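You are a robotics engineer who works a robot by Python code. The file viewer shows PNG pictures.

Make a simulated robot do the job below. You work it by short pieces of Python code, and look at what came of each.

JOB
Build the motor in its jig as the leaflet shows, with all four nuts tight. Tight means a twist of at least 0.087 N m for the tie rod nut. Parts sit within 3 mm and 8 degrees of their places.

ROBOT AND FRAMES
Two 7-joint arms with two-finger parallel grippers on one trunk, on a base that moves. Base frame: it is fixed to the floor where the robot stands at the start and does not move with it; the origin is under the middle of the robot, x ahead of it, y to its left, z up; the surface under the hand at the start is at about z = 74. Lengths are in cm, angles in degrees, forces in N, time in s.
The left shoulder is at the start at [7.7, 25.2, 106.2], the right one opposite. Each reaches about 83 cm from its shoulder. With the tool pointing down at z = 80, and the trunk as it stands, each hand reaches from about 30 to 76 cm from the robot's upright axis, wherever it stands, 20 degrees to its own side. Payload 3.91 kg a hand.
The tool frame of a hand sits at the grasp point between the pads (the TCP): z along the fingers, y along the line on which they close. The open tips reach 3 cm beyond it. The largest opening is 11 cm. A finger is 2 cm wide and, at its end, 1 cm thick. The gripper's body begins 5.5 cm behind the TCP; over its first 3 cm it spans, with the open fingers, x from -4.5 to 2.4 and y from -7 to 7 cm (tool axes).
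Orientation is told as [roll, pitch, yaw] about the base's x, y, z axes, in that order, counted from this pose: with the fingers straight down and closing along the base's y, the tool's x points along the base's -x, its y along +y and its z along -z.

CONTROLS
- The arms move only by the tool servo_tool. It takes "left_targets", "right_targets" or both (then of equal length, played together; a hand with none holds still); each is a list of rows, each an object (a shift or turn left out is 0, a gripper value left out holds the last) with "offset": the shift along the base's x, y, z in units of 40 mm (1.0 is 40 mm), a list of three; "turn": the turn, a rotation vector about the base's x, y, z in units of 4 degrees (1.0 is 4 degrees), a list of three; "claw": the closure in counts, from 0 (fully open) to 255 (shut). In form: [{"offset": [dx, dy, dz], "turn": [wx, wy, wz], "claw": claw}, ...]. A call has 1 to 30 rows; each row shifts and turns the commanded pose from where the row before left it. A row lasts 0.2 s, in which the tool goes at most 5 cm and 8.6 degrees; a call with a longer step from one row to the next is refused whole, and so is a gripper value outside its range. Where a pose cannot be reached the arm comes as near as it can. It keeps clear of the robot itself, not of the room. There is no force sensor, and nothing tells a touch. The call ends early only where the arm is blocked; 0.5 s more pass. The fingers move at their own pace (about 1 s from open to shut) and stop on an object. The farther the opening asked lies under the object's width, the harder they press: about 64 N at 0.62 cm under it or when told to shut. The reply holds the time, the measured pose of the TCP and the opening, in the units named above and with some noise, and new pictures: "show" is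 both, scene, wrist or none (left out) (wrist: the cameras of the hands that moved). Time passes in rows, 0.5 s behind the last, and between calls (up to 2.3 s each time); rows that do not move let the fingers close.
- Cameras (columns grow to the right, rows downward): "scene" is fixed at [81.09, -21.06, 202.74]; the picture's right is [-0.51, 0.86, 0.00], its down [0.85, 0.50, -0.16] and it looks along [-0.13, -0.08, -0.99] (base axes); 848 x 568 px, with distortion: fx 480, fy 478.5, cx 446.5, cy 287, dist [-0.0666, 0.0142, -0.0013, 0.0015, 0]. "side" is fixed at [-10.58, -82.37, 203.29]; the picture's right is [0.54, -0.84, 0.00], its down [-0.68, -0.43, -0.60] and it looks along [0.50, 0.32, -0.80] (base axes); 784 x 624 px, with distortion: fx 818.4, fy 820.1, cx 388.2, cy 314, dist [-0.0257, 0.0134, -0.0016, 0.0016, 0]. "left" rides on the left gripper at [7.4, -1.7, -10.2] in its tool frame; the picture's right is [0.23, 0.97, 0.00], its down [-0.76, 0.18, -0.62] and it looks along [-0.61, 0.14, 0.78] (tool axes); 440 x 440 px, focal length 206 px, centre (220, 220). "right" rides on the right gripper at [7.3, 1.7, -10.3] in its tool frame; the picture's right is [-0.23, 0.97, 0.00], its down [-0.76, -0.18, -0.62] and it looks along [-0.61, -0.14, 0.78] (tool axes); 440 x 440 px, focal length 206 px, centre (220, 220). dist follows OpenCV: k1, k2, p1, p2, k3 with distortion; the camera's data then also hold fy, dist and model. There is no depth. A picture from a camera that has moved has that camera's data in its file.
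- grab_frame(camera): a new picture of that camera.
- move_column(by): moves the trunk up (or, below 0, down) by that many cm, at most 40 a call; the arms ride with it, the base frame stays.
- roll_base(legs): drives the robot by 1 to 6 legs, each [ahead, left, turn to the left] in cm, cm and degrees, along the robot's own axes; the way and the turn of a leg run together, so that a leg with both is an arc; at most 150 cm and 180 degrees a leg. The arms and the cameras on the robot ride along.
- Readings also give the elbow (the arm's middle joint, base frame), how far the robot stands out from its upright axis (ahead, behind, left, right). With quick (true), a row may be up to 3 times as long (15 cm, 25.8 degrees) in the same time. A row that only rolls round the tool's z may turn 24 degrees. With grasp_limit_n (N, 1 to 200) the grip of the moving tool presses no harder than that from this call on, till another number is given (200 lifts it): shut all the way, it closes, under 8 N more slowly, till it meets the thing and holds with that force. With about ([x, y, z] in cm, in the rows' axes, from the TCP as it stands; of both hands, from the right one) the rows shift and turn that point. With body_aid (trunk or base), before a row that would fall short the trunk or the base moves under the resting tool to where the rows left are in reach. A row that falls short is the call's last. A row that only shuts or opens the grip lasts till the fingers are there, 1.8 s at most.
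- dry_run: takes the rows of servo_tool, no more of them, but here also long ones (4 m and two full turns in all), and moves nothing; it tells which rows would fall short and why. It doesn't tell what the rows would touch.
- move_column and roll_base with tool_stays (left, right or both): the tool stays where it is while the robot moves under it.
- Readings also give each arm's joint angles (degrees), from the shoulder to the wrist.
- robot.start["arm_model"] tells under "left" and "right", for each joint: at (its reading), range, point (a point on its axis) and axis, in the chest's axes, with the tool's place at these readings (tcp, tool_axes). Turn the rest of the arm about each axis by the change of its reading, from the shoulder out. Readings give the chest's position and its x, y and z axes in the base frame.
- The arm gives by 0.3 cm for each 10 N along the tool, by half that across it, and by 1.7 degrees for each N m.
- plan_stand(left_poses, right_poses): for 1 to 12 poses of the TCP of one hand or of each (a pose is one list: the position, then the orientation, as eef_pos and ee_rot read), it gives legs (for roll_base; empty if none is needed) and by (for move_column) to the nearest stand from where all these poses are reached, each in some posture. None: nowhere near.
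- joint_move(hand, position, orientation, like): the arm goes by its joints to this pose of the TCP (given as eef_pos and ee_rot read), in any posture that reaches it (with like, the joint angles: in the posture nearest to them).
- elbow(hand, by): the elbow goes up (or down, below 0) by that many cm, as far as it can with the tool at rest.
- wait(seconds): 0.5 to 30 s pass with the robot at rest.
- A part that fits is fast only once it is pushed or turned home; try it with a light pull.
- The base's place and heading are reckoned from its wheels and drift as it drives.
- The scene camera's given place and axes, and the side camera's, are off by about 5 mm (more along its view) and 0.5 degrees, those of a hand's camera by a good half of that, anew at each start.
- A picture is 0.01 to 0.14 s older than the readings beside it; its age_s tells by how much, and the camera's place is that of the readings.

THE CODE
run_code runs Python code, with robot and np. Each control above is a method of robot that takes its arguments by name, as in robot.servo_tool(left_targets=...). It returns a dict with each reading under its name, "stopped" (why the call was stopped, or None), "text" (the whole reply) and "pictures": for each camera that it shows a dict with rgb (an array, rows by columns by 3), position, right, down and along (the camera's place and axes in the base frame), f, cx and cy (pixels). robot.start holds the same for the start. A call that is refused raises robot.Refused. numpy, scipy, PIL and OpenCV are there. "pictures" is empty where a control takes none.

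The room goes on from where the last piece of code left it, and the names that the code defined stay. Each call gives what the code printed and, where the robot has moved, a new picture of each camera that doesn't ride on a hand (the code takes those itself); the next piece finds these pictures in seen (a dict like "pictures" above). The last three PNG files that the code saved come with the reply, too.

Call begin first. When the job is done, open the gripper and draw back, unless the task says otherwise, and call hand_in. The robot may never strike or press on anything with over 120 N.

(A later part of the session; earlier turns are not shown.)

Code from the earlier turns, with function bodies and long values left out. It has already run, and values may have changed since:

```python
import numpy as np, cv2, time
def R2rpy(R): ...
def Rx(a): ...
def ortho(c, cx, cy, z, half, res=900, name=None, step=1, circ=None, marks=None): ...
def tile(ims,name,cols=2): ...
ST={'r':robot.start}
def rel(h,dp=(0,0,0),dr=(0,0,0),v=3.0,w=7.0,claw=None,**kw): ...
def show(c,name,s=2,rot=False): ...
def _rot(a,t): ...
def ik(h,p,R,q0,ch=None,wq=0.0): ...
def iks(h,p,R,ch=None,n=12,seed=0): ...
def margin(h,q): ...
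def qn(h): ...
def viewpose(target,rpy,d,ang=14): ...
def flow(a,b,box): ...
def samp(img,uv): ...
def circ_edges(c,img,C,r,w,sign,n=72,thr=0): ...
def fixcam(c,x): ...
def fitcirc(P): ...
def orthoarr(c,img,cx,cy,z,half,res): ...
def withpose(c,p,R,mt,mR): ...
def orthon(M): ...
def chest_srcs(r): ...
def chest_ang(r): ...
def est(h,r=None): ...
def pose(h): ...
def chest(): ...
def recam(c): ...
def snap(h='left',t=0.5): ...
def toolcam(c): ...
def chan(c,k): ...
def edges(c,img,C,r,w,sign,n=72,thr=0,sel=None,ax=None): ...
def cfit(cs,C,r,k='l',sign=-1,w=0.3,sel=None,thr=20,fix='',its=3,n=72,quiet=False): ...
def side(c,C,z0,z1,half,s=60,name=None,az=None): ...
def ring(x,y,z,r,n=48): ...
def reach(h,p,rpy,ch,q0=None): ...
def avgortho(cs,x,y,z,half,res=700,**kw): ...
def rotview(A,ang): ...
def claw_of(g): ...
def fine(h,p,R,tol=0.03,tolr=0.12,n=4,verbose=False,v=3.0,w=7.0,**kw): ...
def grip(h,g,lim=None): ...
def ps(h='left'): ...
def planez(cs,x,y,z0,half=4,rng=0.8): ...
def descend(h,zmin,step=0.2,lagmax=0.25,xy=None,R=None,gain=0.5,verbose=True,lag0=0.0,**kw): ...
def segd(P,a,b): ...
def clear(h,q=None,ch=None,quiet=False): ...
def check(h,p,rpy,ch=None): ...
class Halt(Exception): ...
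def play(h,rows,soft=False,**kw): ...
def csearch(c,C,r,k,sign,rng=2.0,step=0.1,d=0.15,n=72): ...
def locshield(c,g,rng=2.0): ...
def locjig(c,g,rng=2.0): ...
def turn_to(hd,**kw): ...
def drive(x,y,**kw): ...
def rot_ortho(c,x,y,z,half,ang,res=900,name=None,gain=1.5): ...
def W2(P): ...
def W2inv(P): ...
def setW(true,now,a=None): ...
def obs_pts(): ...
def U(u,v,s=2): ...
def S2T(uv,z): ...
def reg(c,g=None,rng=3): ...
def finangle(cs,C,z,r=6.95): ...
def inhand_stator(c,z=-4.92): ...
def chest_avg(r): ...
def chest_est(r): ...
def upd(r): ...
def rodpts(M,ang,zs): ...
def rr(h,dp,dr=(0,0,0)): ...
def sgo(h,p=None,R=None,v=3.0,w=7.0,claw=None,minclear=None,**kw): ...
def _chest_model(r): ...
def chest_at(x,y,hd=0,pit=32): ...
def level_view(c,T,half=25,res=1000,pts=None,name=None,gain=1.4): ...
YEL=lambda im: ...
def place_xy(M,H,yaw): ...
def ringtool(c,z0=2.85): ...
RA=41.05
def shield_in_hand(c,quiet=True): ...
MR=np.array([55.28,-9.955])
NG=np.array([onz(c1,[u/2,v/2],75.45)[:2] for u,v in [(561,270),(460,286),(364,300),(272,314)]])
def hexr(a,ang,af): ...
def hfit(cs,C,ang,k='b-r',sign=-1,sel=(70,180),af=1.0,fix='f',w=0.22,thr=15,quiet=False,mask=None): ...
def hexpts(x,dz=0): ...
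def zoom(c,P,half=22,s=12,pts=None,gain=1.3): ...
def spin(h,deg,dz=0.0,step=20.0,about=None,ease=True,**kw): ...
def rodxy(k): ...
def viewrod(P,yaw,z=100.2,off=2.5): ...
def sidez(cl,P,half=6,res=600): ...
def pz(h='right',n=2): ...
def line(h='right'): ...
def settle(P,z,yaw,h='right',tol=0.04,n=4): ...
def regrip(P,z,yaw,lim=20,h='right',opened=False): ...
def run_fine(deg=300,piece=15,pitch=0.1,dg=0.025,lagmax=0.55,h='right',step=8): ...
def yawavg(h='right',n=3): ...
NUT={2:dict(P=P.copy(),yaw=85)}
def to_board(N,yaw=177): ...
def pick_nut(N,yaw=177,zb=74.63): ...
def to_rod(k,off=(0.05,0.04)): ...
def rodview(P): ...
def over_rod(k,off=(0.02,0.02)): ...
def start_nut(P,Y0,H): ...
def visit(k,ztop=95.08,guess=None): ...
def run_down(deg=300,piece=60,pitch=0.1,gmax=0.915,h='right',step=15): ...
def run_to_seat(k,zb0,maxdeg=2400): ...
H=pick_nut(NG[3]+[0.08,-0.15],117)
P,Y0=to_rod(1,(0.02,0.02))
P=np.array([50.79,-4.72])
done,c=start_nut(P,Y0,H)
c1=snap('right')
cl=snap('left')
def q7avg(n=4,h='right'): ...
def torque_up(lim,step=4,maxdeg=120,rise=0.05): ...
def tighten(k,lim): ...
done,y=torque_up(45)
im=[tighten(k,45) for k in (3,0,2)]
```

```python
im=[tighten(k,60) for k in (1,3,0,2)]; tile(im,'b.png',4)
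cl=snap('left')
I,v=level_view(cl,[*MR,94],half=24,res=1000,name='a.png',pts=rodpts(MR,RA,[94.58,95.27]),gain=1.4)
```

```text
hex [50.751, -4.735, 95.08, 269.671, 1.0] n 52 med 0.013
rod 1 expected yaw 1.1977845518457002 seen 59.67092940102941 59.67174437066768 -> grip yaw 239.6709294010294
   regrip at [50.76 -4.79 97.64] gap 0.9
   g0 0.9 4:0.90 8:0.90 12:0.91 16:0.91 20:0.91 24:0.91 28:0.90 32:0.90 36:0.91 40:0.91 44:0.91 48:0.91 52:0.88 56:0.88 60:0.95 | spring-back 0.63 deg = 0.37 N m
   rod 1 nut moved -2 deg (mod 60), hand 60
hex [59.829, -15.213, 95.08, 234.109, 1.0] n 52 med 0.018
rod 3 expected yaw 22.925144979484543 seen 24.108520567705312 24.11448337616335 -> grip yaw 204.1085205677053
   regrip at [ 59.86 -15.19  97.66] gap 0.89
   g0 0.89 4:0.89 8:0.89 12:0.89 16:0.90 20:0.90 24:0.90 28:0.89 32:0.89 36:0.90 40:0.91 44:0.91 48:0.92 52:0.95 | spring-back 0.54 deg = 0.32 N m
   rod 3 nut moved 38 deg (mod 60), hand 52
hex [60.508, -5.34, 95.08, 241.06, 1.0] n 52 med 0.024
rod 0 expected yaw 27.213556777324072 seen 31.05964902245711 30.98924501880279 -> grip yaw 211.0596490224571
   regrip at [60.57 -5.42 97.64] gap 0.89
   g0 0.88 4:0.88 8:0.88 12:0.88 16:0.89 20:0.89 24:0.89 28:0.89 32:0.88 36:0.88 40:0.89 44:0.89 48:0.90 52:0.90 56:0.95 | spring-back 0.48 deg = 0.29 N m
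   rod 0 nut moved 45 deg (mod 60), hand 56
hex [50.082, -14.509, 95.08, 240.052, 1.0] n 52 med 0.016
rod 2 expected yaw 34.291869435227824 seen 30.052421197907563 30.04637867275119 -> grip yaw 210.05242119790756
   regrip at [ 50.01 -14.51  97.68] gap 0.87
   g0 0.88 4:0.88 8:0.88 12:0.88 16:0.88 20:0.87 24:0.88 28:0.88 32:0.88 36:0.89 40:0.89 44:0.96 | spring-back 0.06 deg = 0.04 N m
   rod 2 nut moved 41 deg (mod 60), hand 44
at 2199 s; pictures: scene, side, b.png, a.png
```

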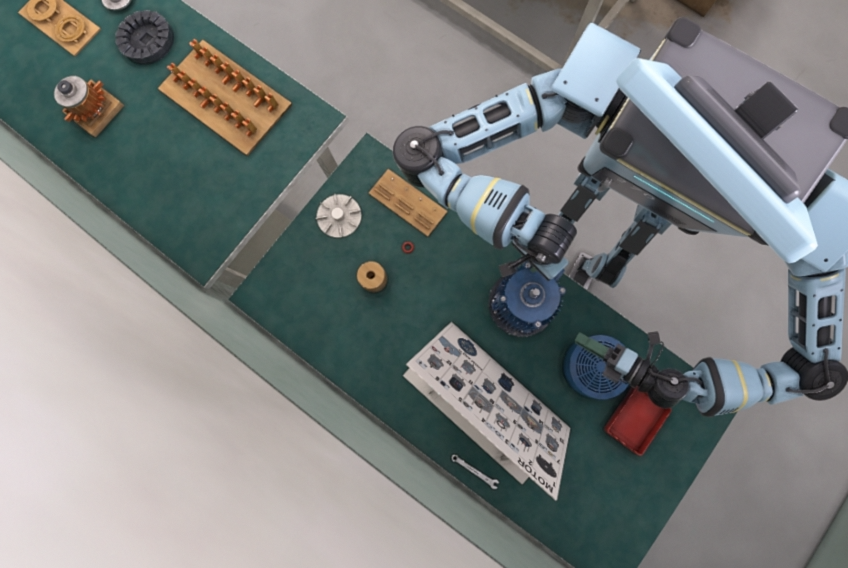

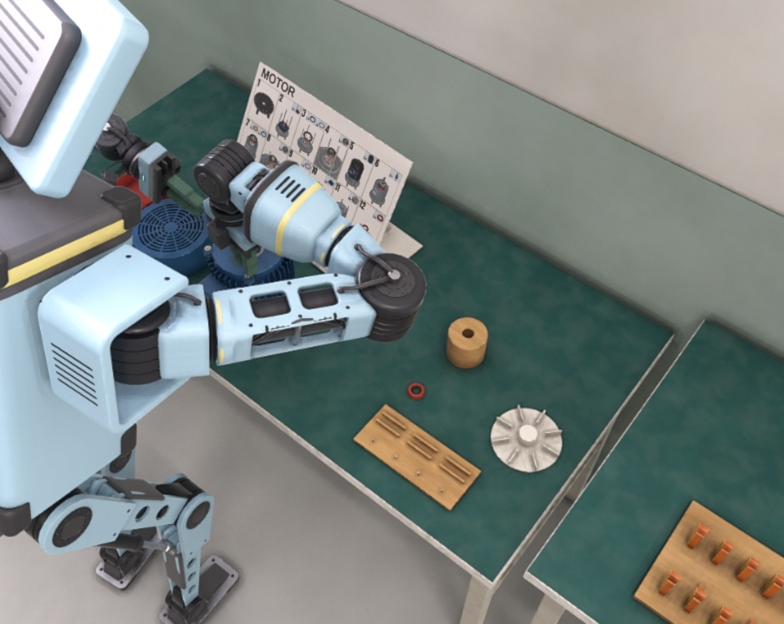

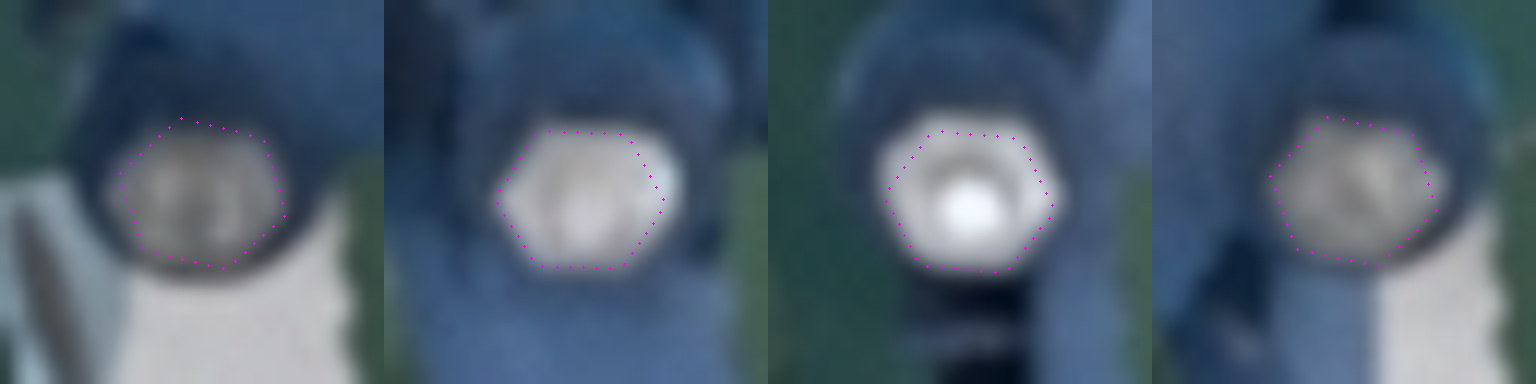

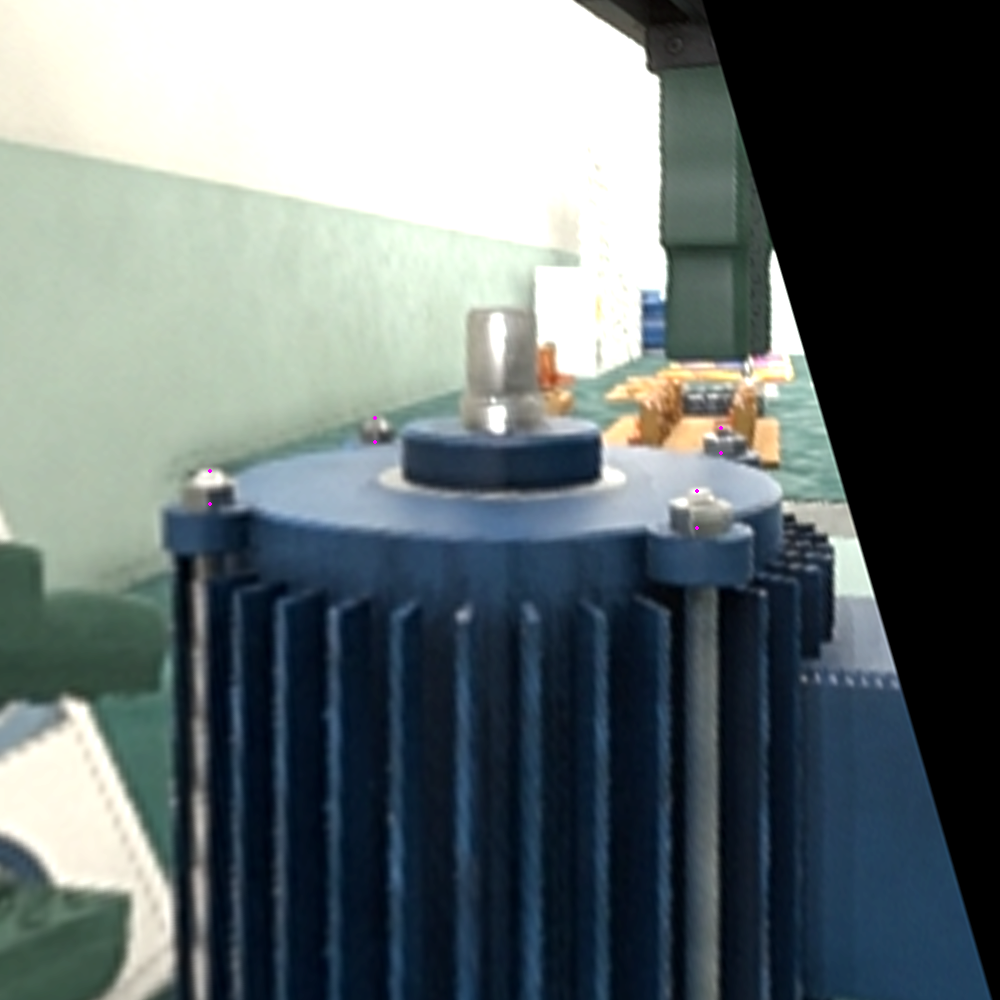

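```python
im=[tighten(k,30) for k in (1,3,0,2)]; tile(im,'b.png',4)
```

```text
hex [50.72, -4.693, 95.08, 281.152, 1.0] n 52 med 0.013
rod 1 expected yaw 1.5497418752198087 seen 11.15167645481597 12.811873741198212 -> grip yaw 251.15167645481597
   regrip at [50.76 -4.74 97.7 ] gap 0.89
   g0 0.89 4:0.91 8:0.93 12:0.93 16:0.99 | spring-back -0.03 deg = -0.02 N m
   rod 1 nut moved -0 deg (mod 60), hand 16
hex [59.819, -15.209, 95.08, 254.083, 1.0] n 52 med 0.017
rod 3 expected yaw 46.38008608490162 seen 44.08345604954371 44.08103340470029 -> grip yaw -135.9165439504563
   regrip at [ 59.87 -15.14  97.68] gap 0.91
   g0 0.91 4:0.93 8:0.93 12:0.95 16:1.00 | spring-back 0.51 deg = 0.30 N m
   rod 3 nut moved 1 deg (mod 60), hand 16
hex [60.526, -5.386, 95.08, 249.552, 1.0] n 52 med 0.017
rod 0 expected yaw 45.87179474110539 seen 39.551899989191355 43.500378138977936 -> grip yaw -140.44810001080867
   regrip at [60.6  -5.32 97.6 ] gap 0.91
   g0 0.94 4:0.95 8:0.99 12:1.01 | spring-back 0.50 deg = 0.29 N m
   rod 0 nut moved -5 deg (mod 60), hand 12
hex [50.093, -14.512, 95.08, 264.485, 1.0] n 52 med 0.019
rod 2 expected yaw 49.2006121697284 seen 54.48451508298291 57.12727685755027 -> grip yaw -125.51548491701709
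   regrip at [ 50.03 -14.49  97.7 ] gap 0.92
   g0 0.91 4:0.92 8:0.93 12:0.98 | spring-back 0.02 deg = 0.01 N m
   rod 2 nut moved 0 deg (mod 60), hand 12
at 2298 s; pictures: scene, side, b.png
```

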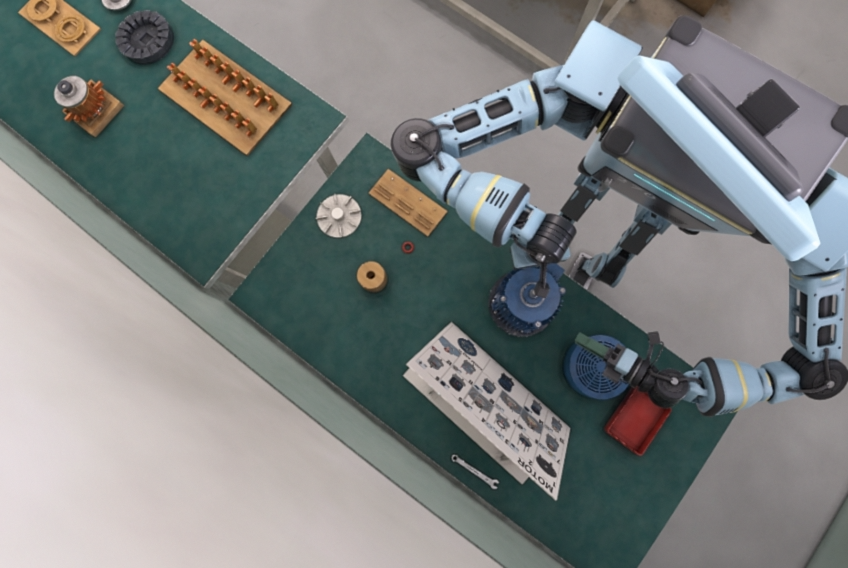

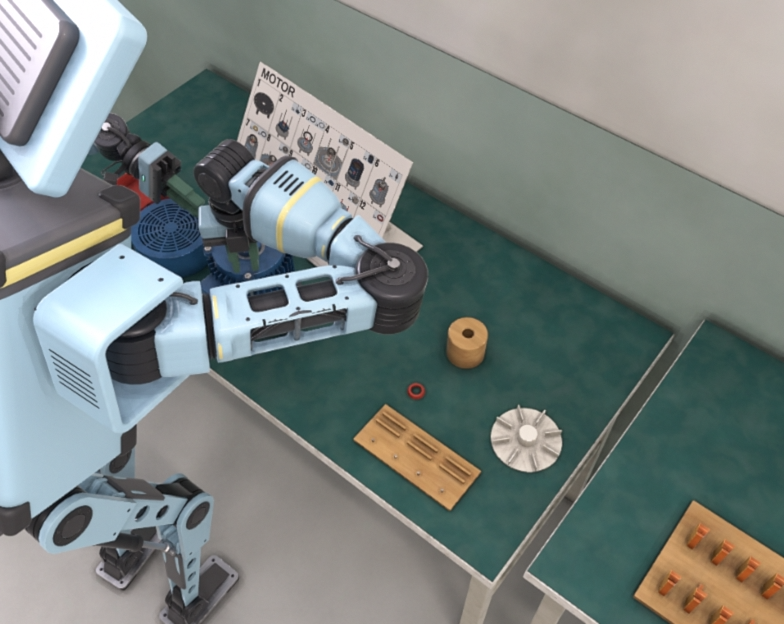

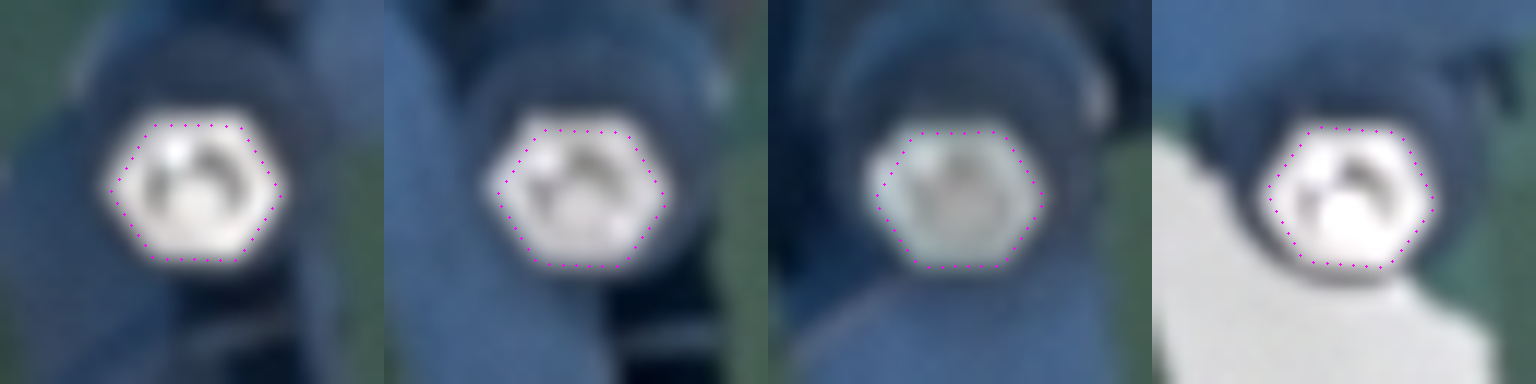

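```python
RRg=W2([58.3,-45.8]); FNg=W2([60,-66.7]); print(RRg,FNg)
rel('right',[0,0,3.5],v=1.5); spin('right',-120); ps('right')
sgo('right',[54,-28,103],[0,0,90],minclear=3,claw=claw_of(5),grasp_limit_n=60)
sgo('right',[*RRg,88],[0,0,90],minclear=2.5)
sgo('right',[*RRg,80.5],[0,0,85],minclear=1.5) if False else None
c1=snap('right'); show(c1,'a.png'); ps('right')
for yaw in (0,45,90,-45): check('right',[*RRg,77.2],[0,0,yaw])
```

```text
[ 58.105 -44.42 ] [ 60.551 -65.246]
right [ 50.092 -14.531 103.552] [ -0.186  -0.064 102.079] gap 1.95 q [108.  44. -80. 135.  94. -97. -10.]
right [ 58.14  -44.471  88.025] [ 0.08   0.434 90.058] gap 4.96 q [ 89.  79. -88. 106.  80. -74. -60.]
[ 58.105 -44.42   77.2  ] [0, 0, 0] [ 75.  71. -87.  95.  75. -61.  29.] err 0.00   clear [(6.3, 'body', 'rotor'), (7.5, 'wrist', 'rotor'), (11.5, 'fore', 'rotor')]
[ 58.105 -44.42   77.2  ] [0, 0, 45] [ 77.  71. -89.  95.  75. -61. -15.] err 0.00   clear [(3.7, 'body', 'rotor'), (7.5, 'wrist', 'rotor'), (11.5, 'fore', 'rotor')]
[ 58.105 -44.42   77.2  ] [0, 0, 90] [ 78.  71. -91.  95.  75. -60. -60.] err 0.00   clear [(3.0, 'body', 'rotor'), (7.5, 'wrist', 'rotor'), (11.0, 'cam', 'rotor')]
[ 58.105 -44.42   77.2  ] [0, 0, -45] [ 74.  71. -85.  95.  74. -62.  74.] err 0.00   clear [(5.0, 'body', 'rotor'), (7.5, 'wrist', 'rotor'), (11.5, 'fore', 'rotor')]
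at 2305 s; pictures: scene, side, a.png
```

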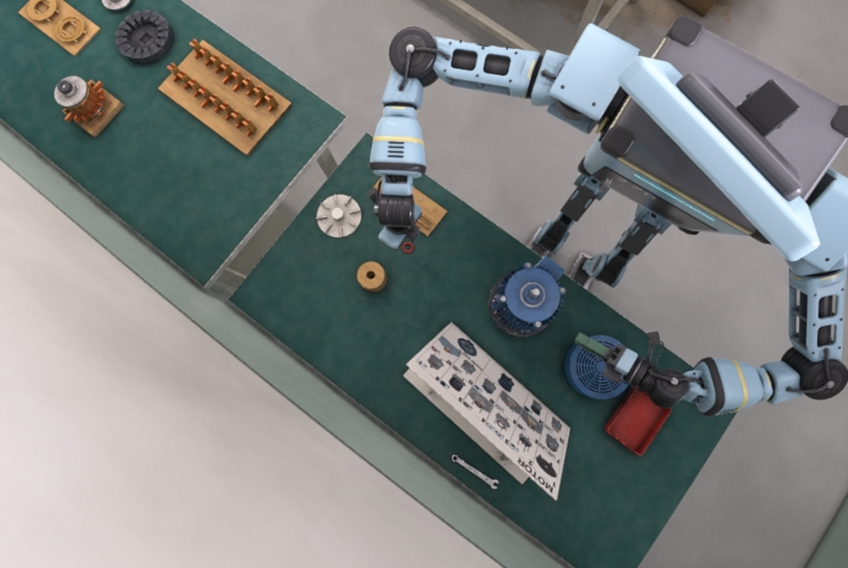

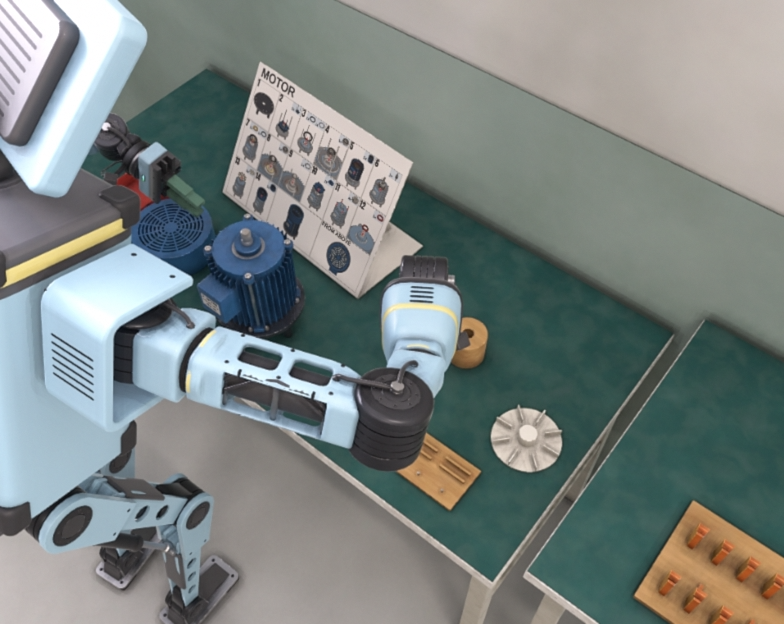

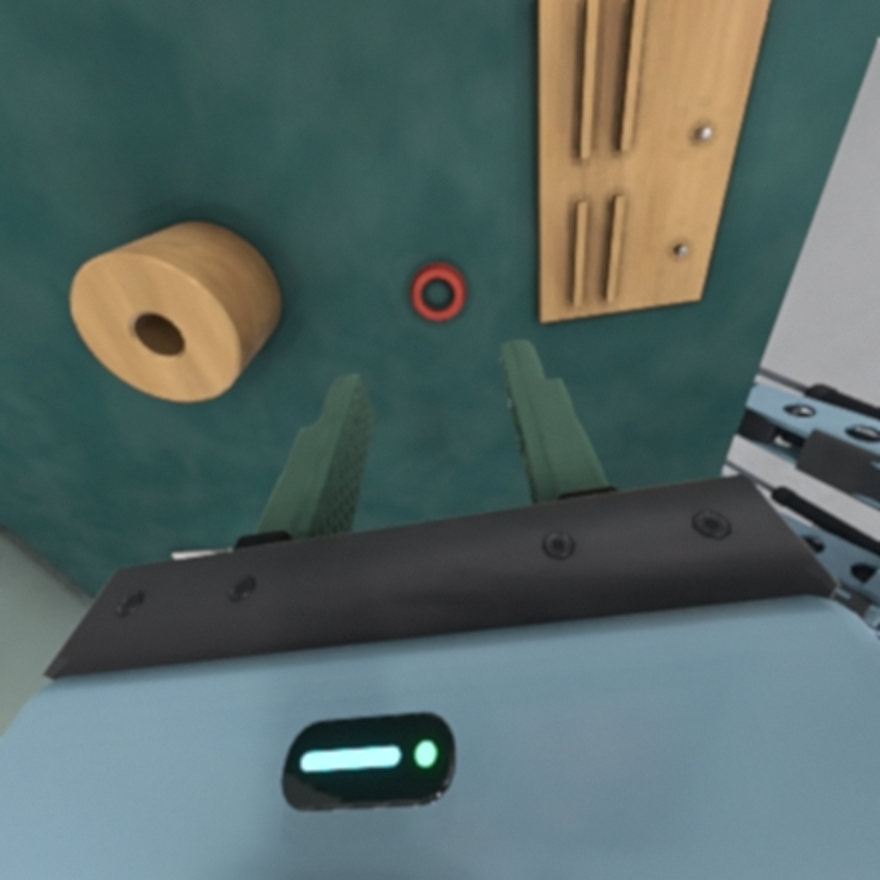

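```python
VRr=[]
sgo('right',[*RRg,80],[0,0,90],minclear=2.5); VRr.append(snap('right'))
sgo('right',[*RRg,79.5],[0,0,0],minclear=2.5); VRr.append(snap('right'))
sgo('right',[*RRg,79.5],[0,0,-90],minclear=2.5); VRr.append(snap('right'))
sgo('right',[*(RRg+[3.5,0]),78.2],[0,0,0],minclear=2.5); VRr.append(snap('right'))
C=csearch(VRr[0],[*RRg,74.4],1.55,'r-g',-1,1.5,d=0.25); print(C)
a=cfit(VRr[:3],C,1.55,'r-g',-1,0.25,sel=(100,180)); b=cfit(VRr[:3],C,1.55,'r-g',-1,0.25,sel=(0,80))
a2=cfit(VRr[:3],C,0.95,'r-g',1,0.25,sel=(0,80)); b2=cfit(VRr[:3],C,0.95,'r-g',1,0.25,sel=(100,180))
tile([zoom(c,[a[0],a[1],74.3],half=32,s=9,gain=1.6) for c in VRr],'a.png',2)
```

```text
[ 57.905 -44.22   74.4  ]
circle [58.12, -44.136, 74.539, 1.497] n 96 med 0.013 inl 0.95
circle [58.095, -44.158, 74.063, 1.58] n 96 med 0.013 inl 0.92
circle [58.128, -44.135, 74.653, 0.958] n 96 med 0.011 inl 0.98
circle [58.106, -44.18, 74.538, 0.953] n 96 med 0.021 inl 0.82
at 2318 s; pictures: scene, side, a.png
```

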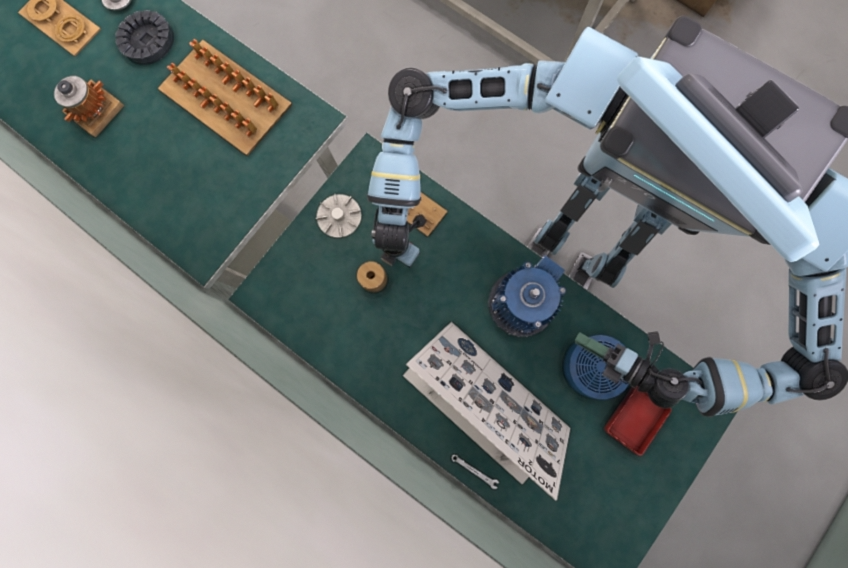

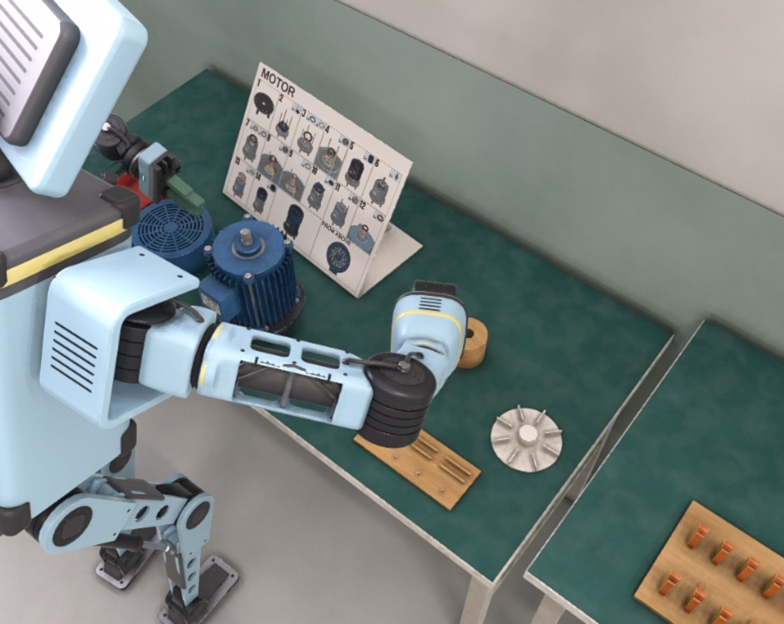

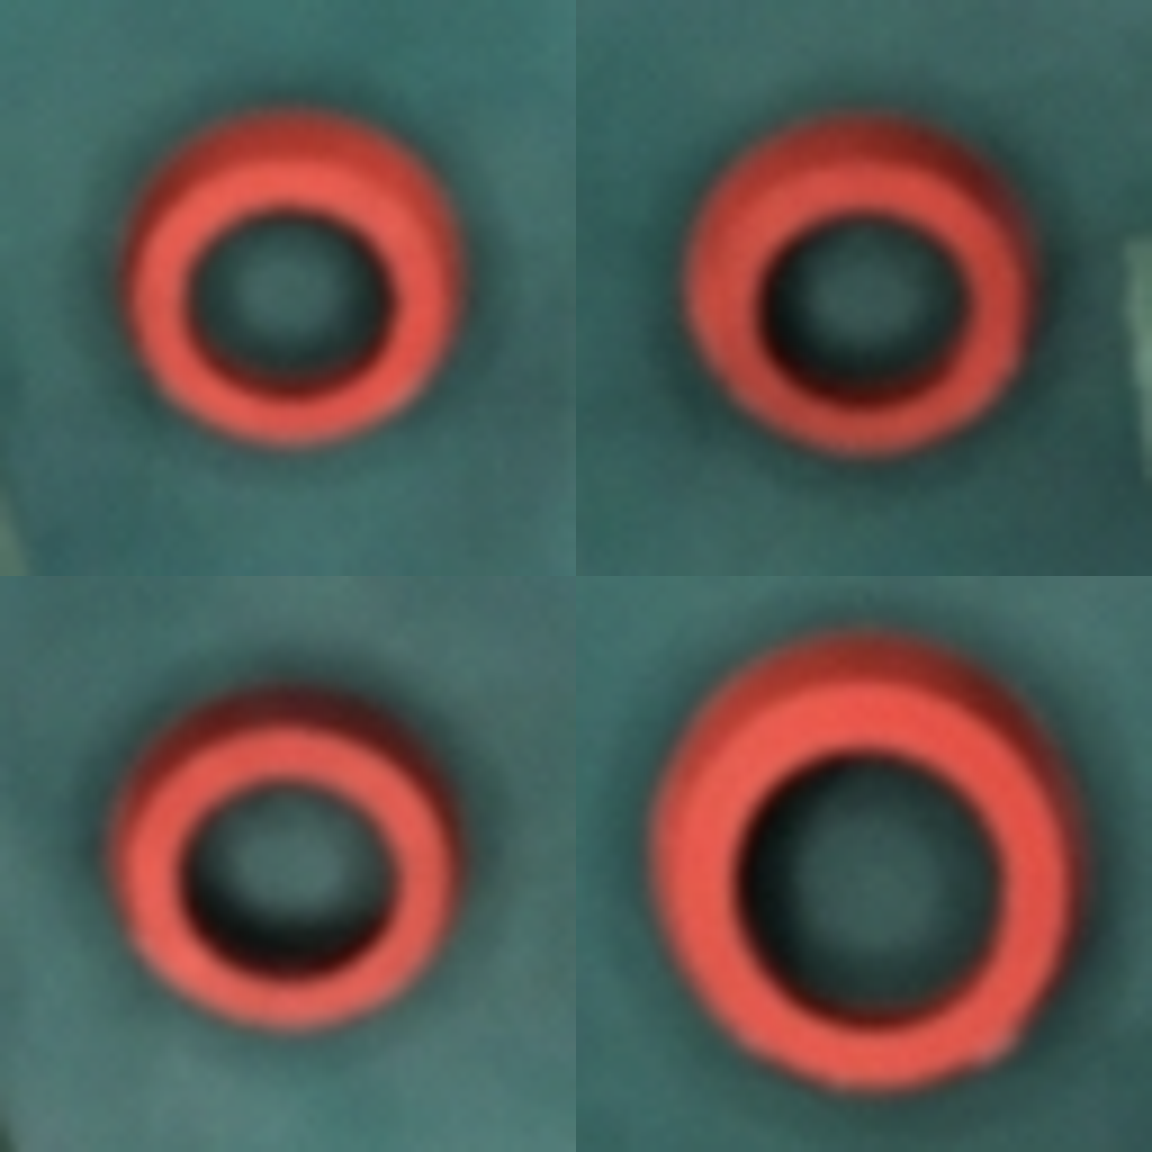

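```python
RR=np.array([58.12,-44.15])
sgo('right',[*RR,78.3],[0,0,0],v=1.5,claw=claw_of(4.2)); fine('right',[*RR,77.6],[0,0,0],n=2)
z,lag=descend('right',76.5,0.1,0.2,xy=RR,R=[0,0,0]); zt=pz()[2]-3; print('table',zt)
rel('right',[0,0,lag+0.09]); c=snap('right'); 
x=cfit([c],[*RR,zt+0.7],0.958,'r-g',1,0.25,sel=(0,80),fix='zr'); e=x[:2]-c['tp'][:2]; print(e)
if np.abs(e).max()>0.05: rel('right',[*e,0])
print(grip('right',0,30)); zg=pz()[2]; ZR=zg-zt; print('bottom in tool',ZR)
rel('right',[0,0,3],v=1); c1=snap('right'); ps('right')
HR=cfit([toolcam(c1)],[0,0,ZR-0.7],0.958,'r-g',1,0.25,sel=(100,180),fix='zr'); HR2=cfit([toolcam(c1)],[0,0,ZR-0.7],0.958,'r-g',1,0.25,sel=(0,80),fix='zr'); HR3=cfit([toolcam(c1)],[0,0,ZR-0.6],1.497,'r-g',-1,0.25,sel=(0,60),fix='zr')
zoom(toolcam(c1),[0,0,ZR-0.7],half=35,s=10,pts=ring(0,0,ZR-0.7,0.958)).save('a.png')
```

```text
77.42(-0.06|58.10,-44.15) 77.32(-0.07|58.11,-44.17) 77.25(-0.03|58.13,-44.10) 77.18(-0.01|58.15,-44.12) 77.08(-0.00|58.15,-44.07) 77.00(0.01|58.07,-44.17) 76.98(0.10|58.09,-44.10) 77.02(0.24|58.14,-44.17)
table 74.01729650357588
circle [58.148, -44.057, 74.717, 0.958] n 32 med 0.008 inl 1.00
[-0.044  0.121]
3.04
bottom in tool 3.0846433311760535
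right [ 58.152 -44.027  80.121] [-0.158  0.113  0.305] gap 3.04 q [ 81.  73. -90.  99.  76. -64.  30.]
circle [0.205, 0.058, 2.385, 0.958] n 32 med 0.013 inl 1.00
circle [-0.022, 0.021, 2.385, 0.958] n 32 med 0.013 inl 1.00
circle [0.289, 0.074, 2.485, 1.497] n 24 med 0.008 inl 0.96
at 2331 s; pictures: scene, side, a.png
```

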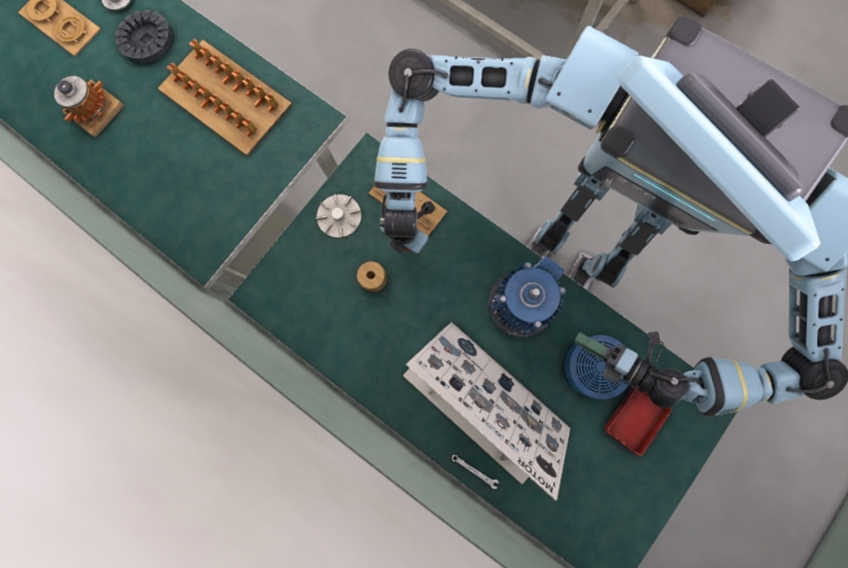

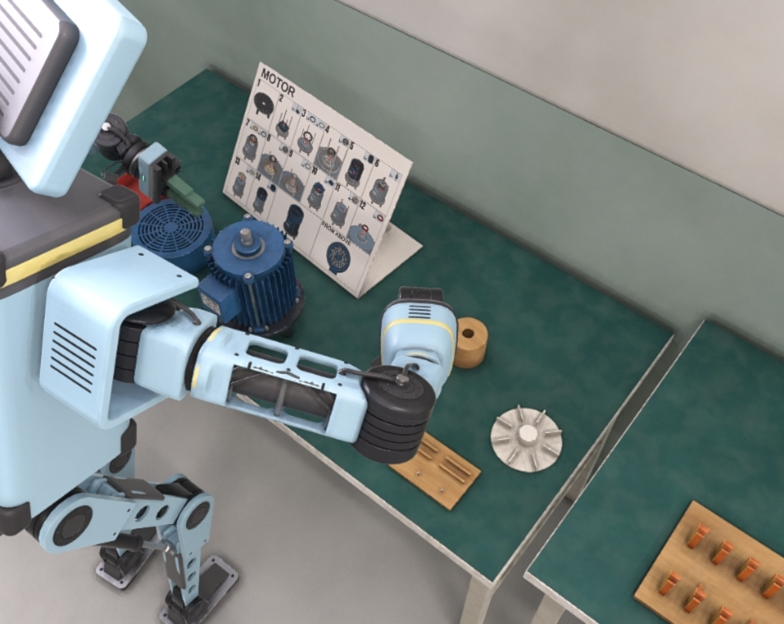

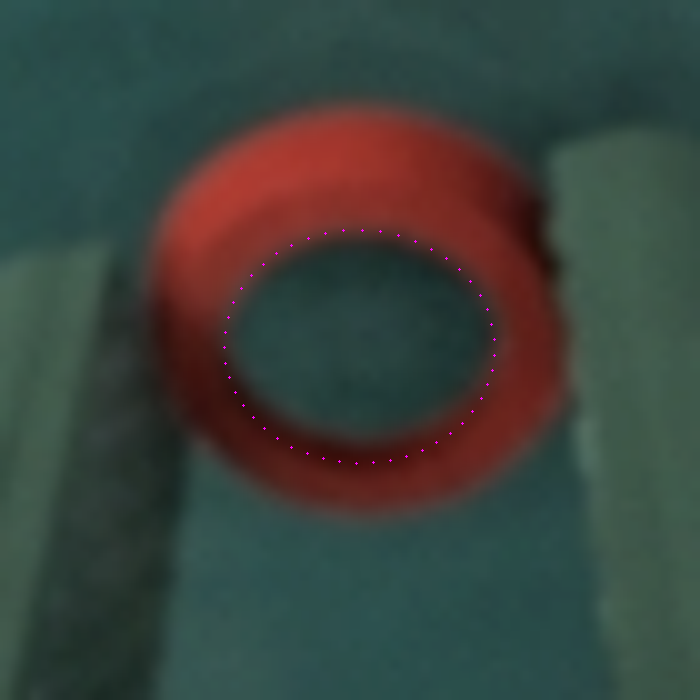

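```python
HR=np.array([-0.02,0.02]); MR=np.array([55.295,-9.95])
sgo('right',[57,-38,92],[0,0,0],minclear=3)
sgo('right',[55,-24,104],[0,0,0],minclear=3)
sgo('right',[MR[0]+3,MR[1],103.3],[0,0,0]); c1=snap('right')
sgo('right',[MR[0],MR[1]+3,103.3],[0,0,90]); c2=snap('right')
s=cfit([c1,c2],[*MR,94.52],2.945,'r-b',-1,0.25,fix='r'); t=cfit([c1,c2],[*MR,98.3],0.88,'r',-1,0.25,sel=(80,180))
for c in (c1,c2): cfit([c],[*MR,94.52],2.945,'r-b',-1,0.25,fix='zr')
tile([ortho(c,*MR,t[2],2,500,circ=[(t[0],t[1],t[3])],marks=[MR]) for c in (c1,c2)],'b.png')
```

```text
circle [55.303, -9.948, 94.58, 2.945] n 144 med 0.022 inl 0.87
circle [55.343, -9.965, 98.287, 0.841] n 80 med 0.015 inl 0.97
circle [55.333, -9.955, 94.52, 2.945] n 72 med 0.021 inl 0.90
circle [55.296, -9.938, 94.52, 2.945] n 72 med 0.018 inl 0.82
at 2341 s; pictures: scene, side, b.png
```

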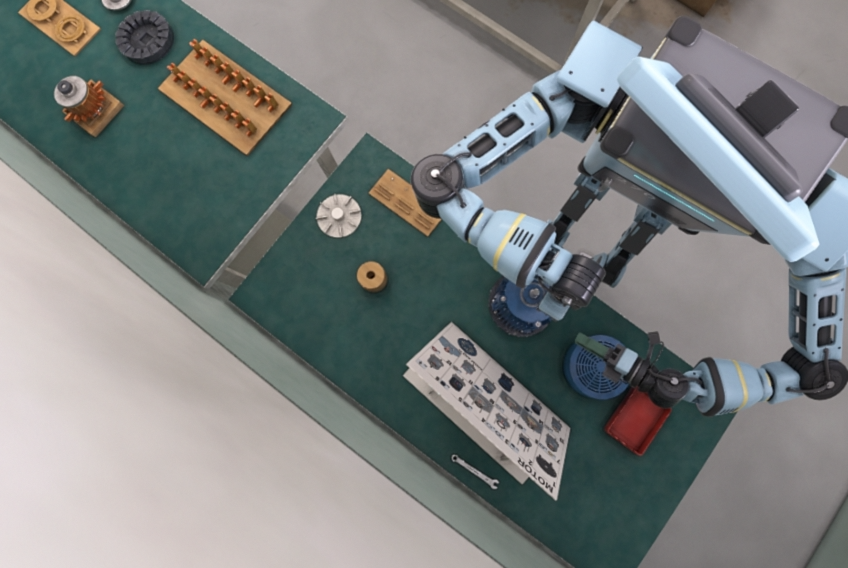

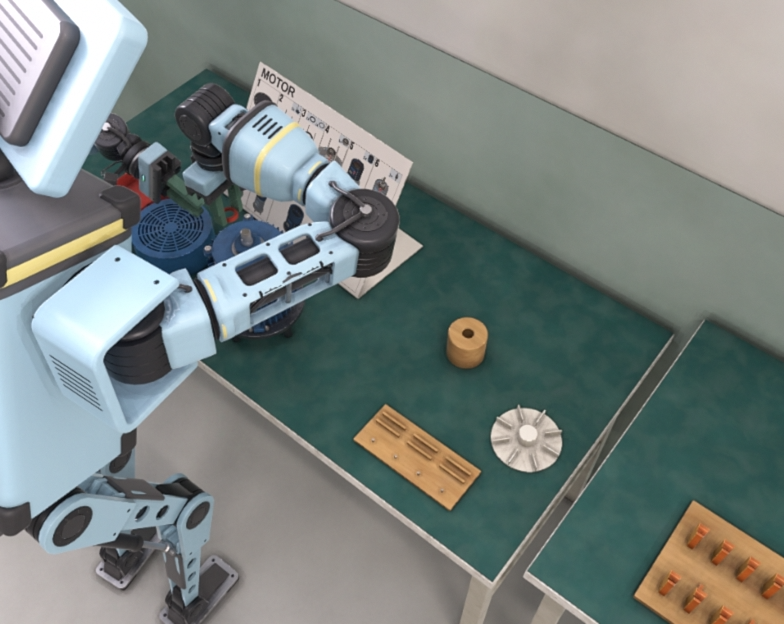

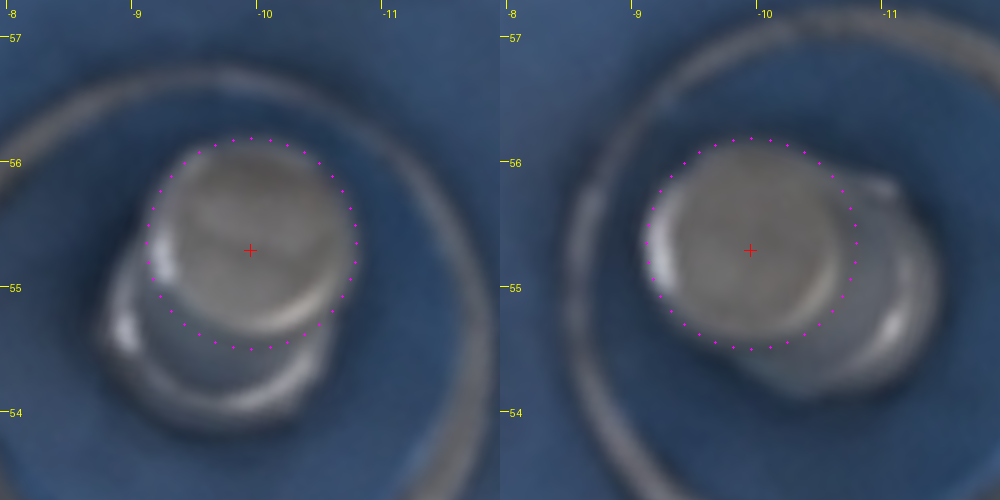

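```python
MR=np.array([55.32,-9.955]); YR=100; xy=place_xy(MR,HR,YR)
sgo('right',[*xy,102.5],[0,0,YR],v=1.5); settle(xy,102.0,YR,n=2,tol=0.05)
z,lag=descend('right',100.0,0.25,0.25,xy=xy,R=[0,0,YR])
if lag<0.25: z,lag=descend('right',98.4,0.1,0.4,xy=xy,R=[0,0,YR],lag0=0.03)
ps('right'); c1=snap('right'); cl=snap('left',0)
def sideM(cl,z=96.5,half=10,res=800): return level_view(cl,[*MR,z],half=half,res=res,pts=np.array([[*MR,z] for z in (95.8,96.5,98.5)]),gain=1.3)[0]
tile([zoom(toolcam(c1),[0,0,2.4],half=40,s=10,pts=ring(0,0,ZR-0.7,0.958)),sideM(cl)],'a.png')
```

```text
101.79(0.05|55.30,-10.00) 101.45(-0.04|55.39,-9.96) 101.29(0.04|55.33,-10.02) 101.02(0.02|55.40,-9.91) 100.74(-0.01|55.37,-9.95) 100.43(-0.06|55.28,-10.02) 100.19(-0.06|55.41,-9.97) 100.02(0.02|55.37,-9.96)
99.69(-0.00|55.37,-9.95) 99.69(0.10|55.37,-9.95) 99.48(-0.01|55.28,-9.99) 99.40(0.01|55.37,-9.98) 99.29(0.01|55.35,-9.97) 99.12(-0.07|55.35,-9.99) 98.99(-0.09|55.34,-9.98) 98.99(0.01|55.34,-9.98) 98.93(0.05|55.41,-10.03) 98.83(0.05|55.34,-9.99) 98.77(0.09|55.35,-10.00) 98.78(0.19|55.36,-10.00) 98.73(0.25|55.32,-10.00) 98.74(0.34|55.36,-9.99)
right [55.361 -9.989 98.744] [ 0.033 -0.222 99.908] gap 3.04 q [101.  35. -82. 121.  84. -96. -13.]
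at 2358 s; pictures: scene, side, a.png
```

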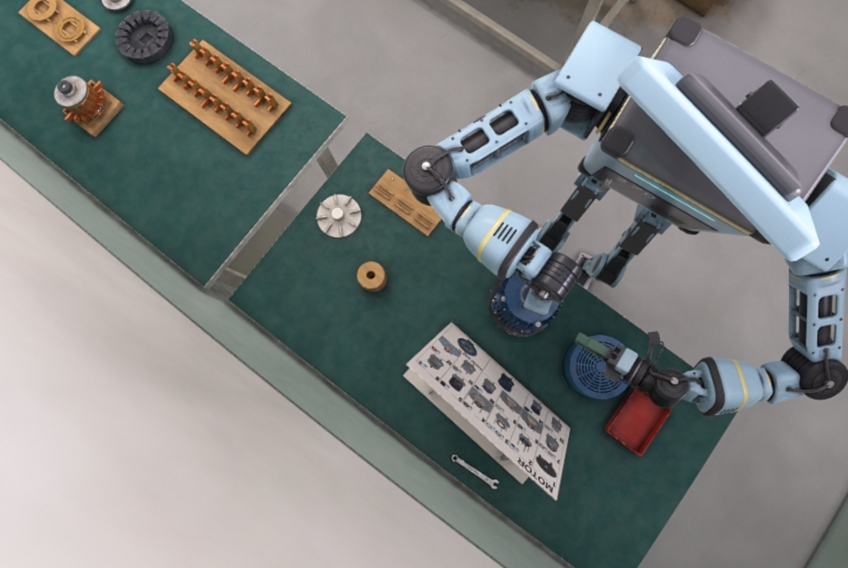

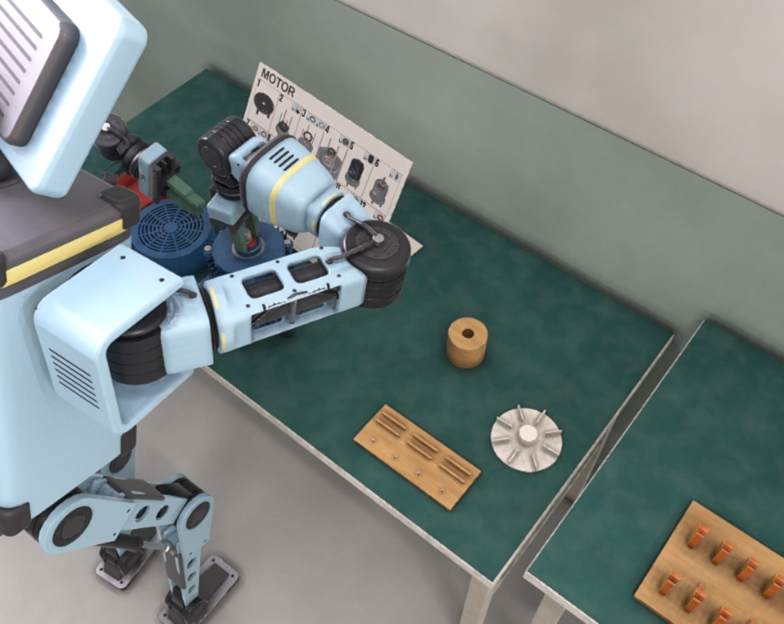

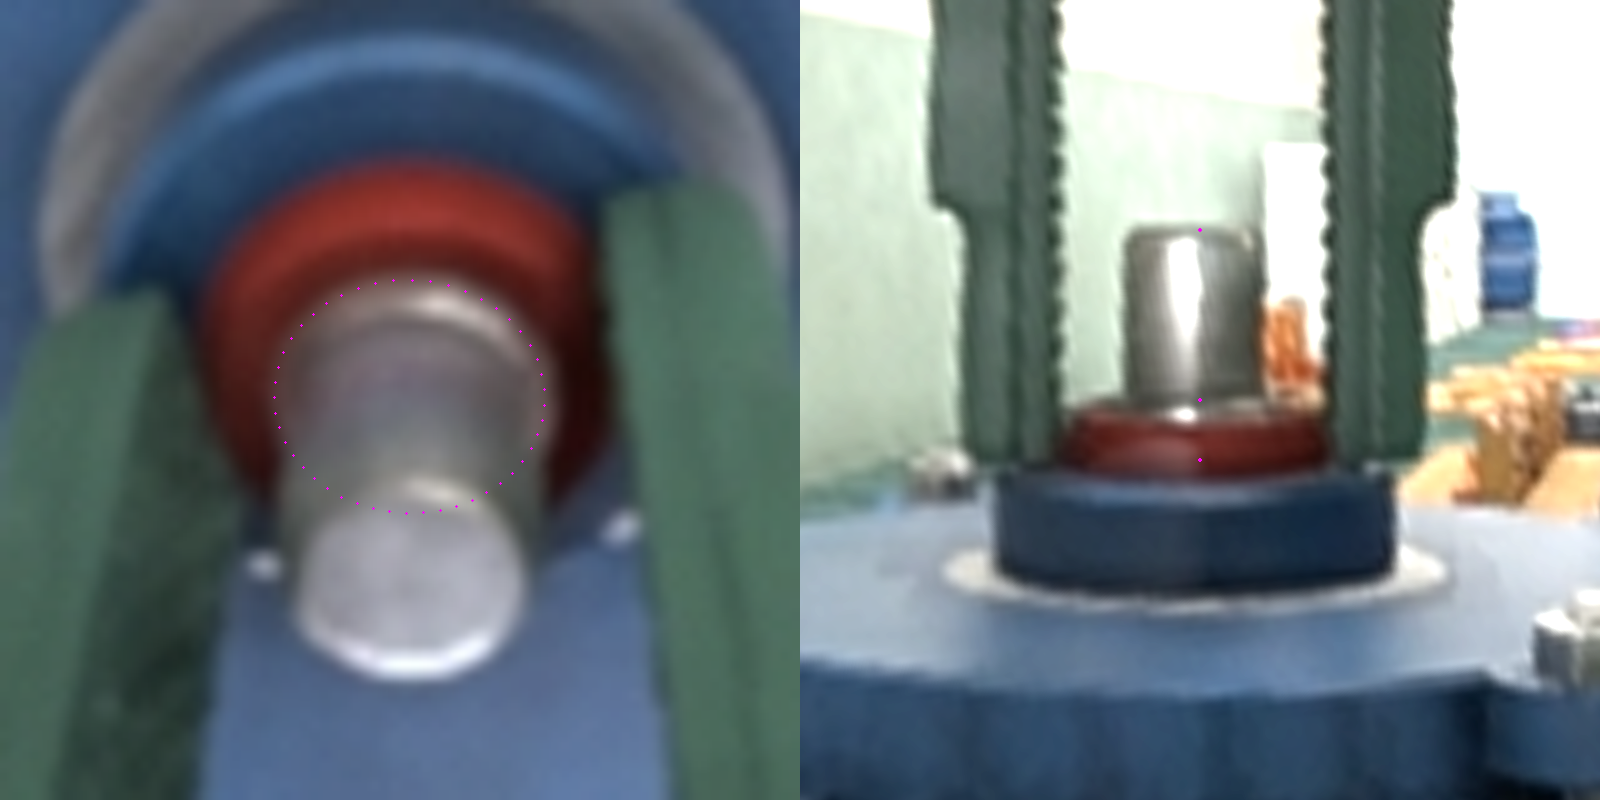

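```python
rel('right',[0,0,0.38]); grip('right',4.5); rel('right',[0,0,4.8],v=1.5); cl=snap('left'); sideM(cl).save('b.png')
sgo('right',[55,-28,103],[0,0,60],minclear=3,claw=claw_of(7))
sgo('right',[57,-55,92],[0,0,20],minclear=3)
VF=[]
sgo('right',[*FNg,86],[0,0,0],minclear=3); VF.append(snap('right')); ps('right')
sgo('right',[*FNg,84],[0,0,-90],minclear=3); VF.append(snap('right')); ps('right')
sgo('right',[*FNg,84],[0,0,-170],minclear=3); VF.append(snap('right')); ps('right')
tile([show(c,None,1.6) for c in VF],'a.png',2)
```

```text
right [ 60.732 -65.409  85.859] [0.087 0.235 0.187] gap 7.02 q [ 86.  75. -85.  60.  94. -71. -14.]
right [ 60.474 -65.308  84.138] [ -0.165  -0.022 -89.989] gap 7.02 q [ 86.  74. -87.  60.  95. -68.  76.]
right [ 60.542 -65.259  83.983] [  -0.302   -0.035 -170.171] gap 7.02 q [ 85.  74. -86.  59.  95. -68. 156.]
at 2375 s; pictures: scene, side, b.png, a.png
```

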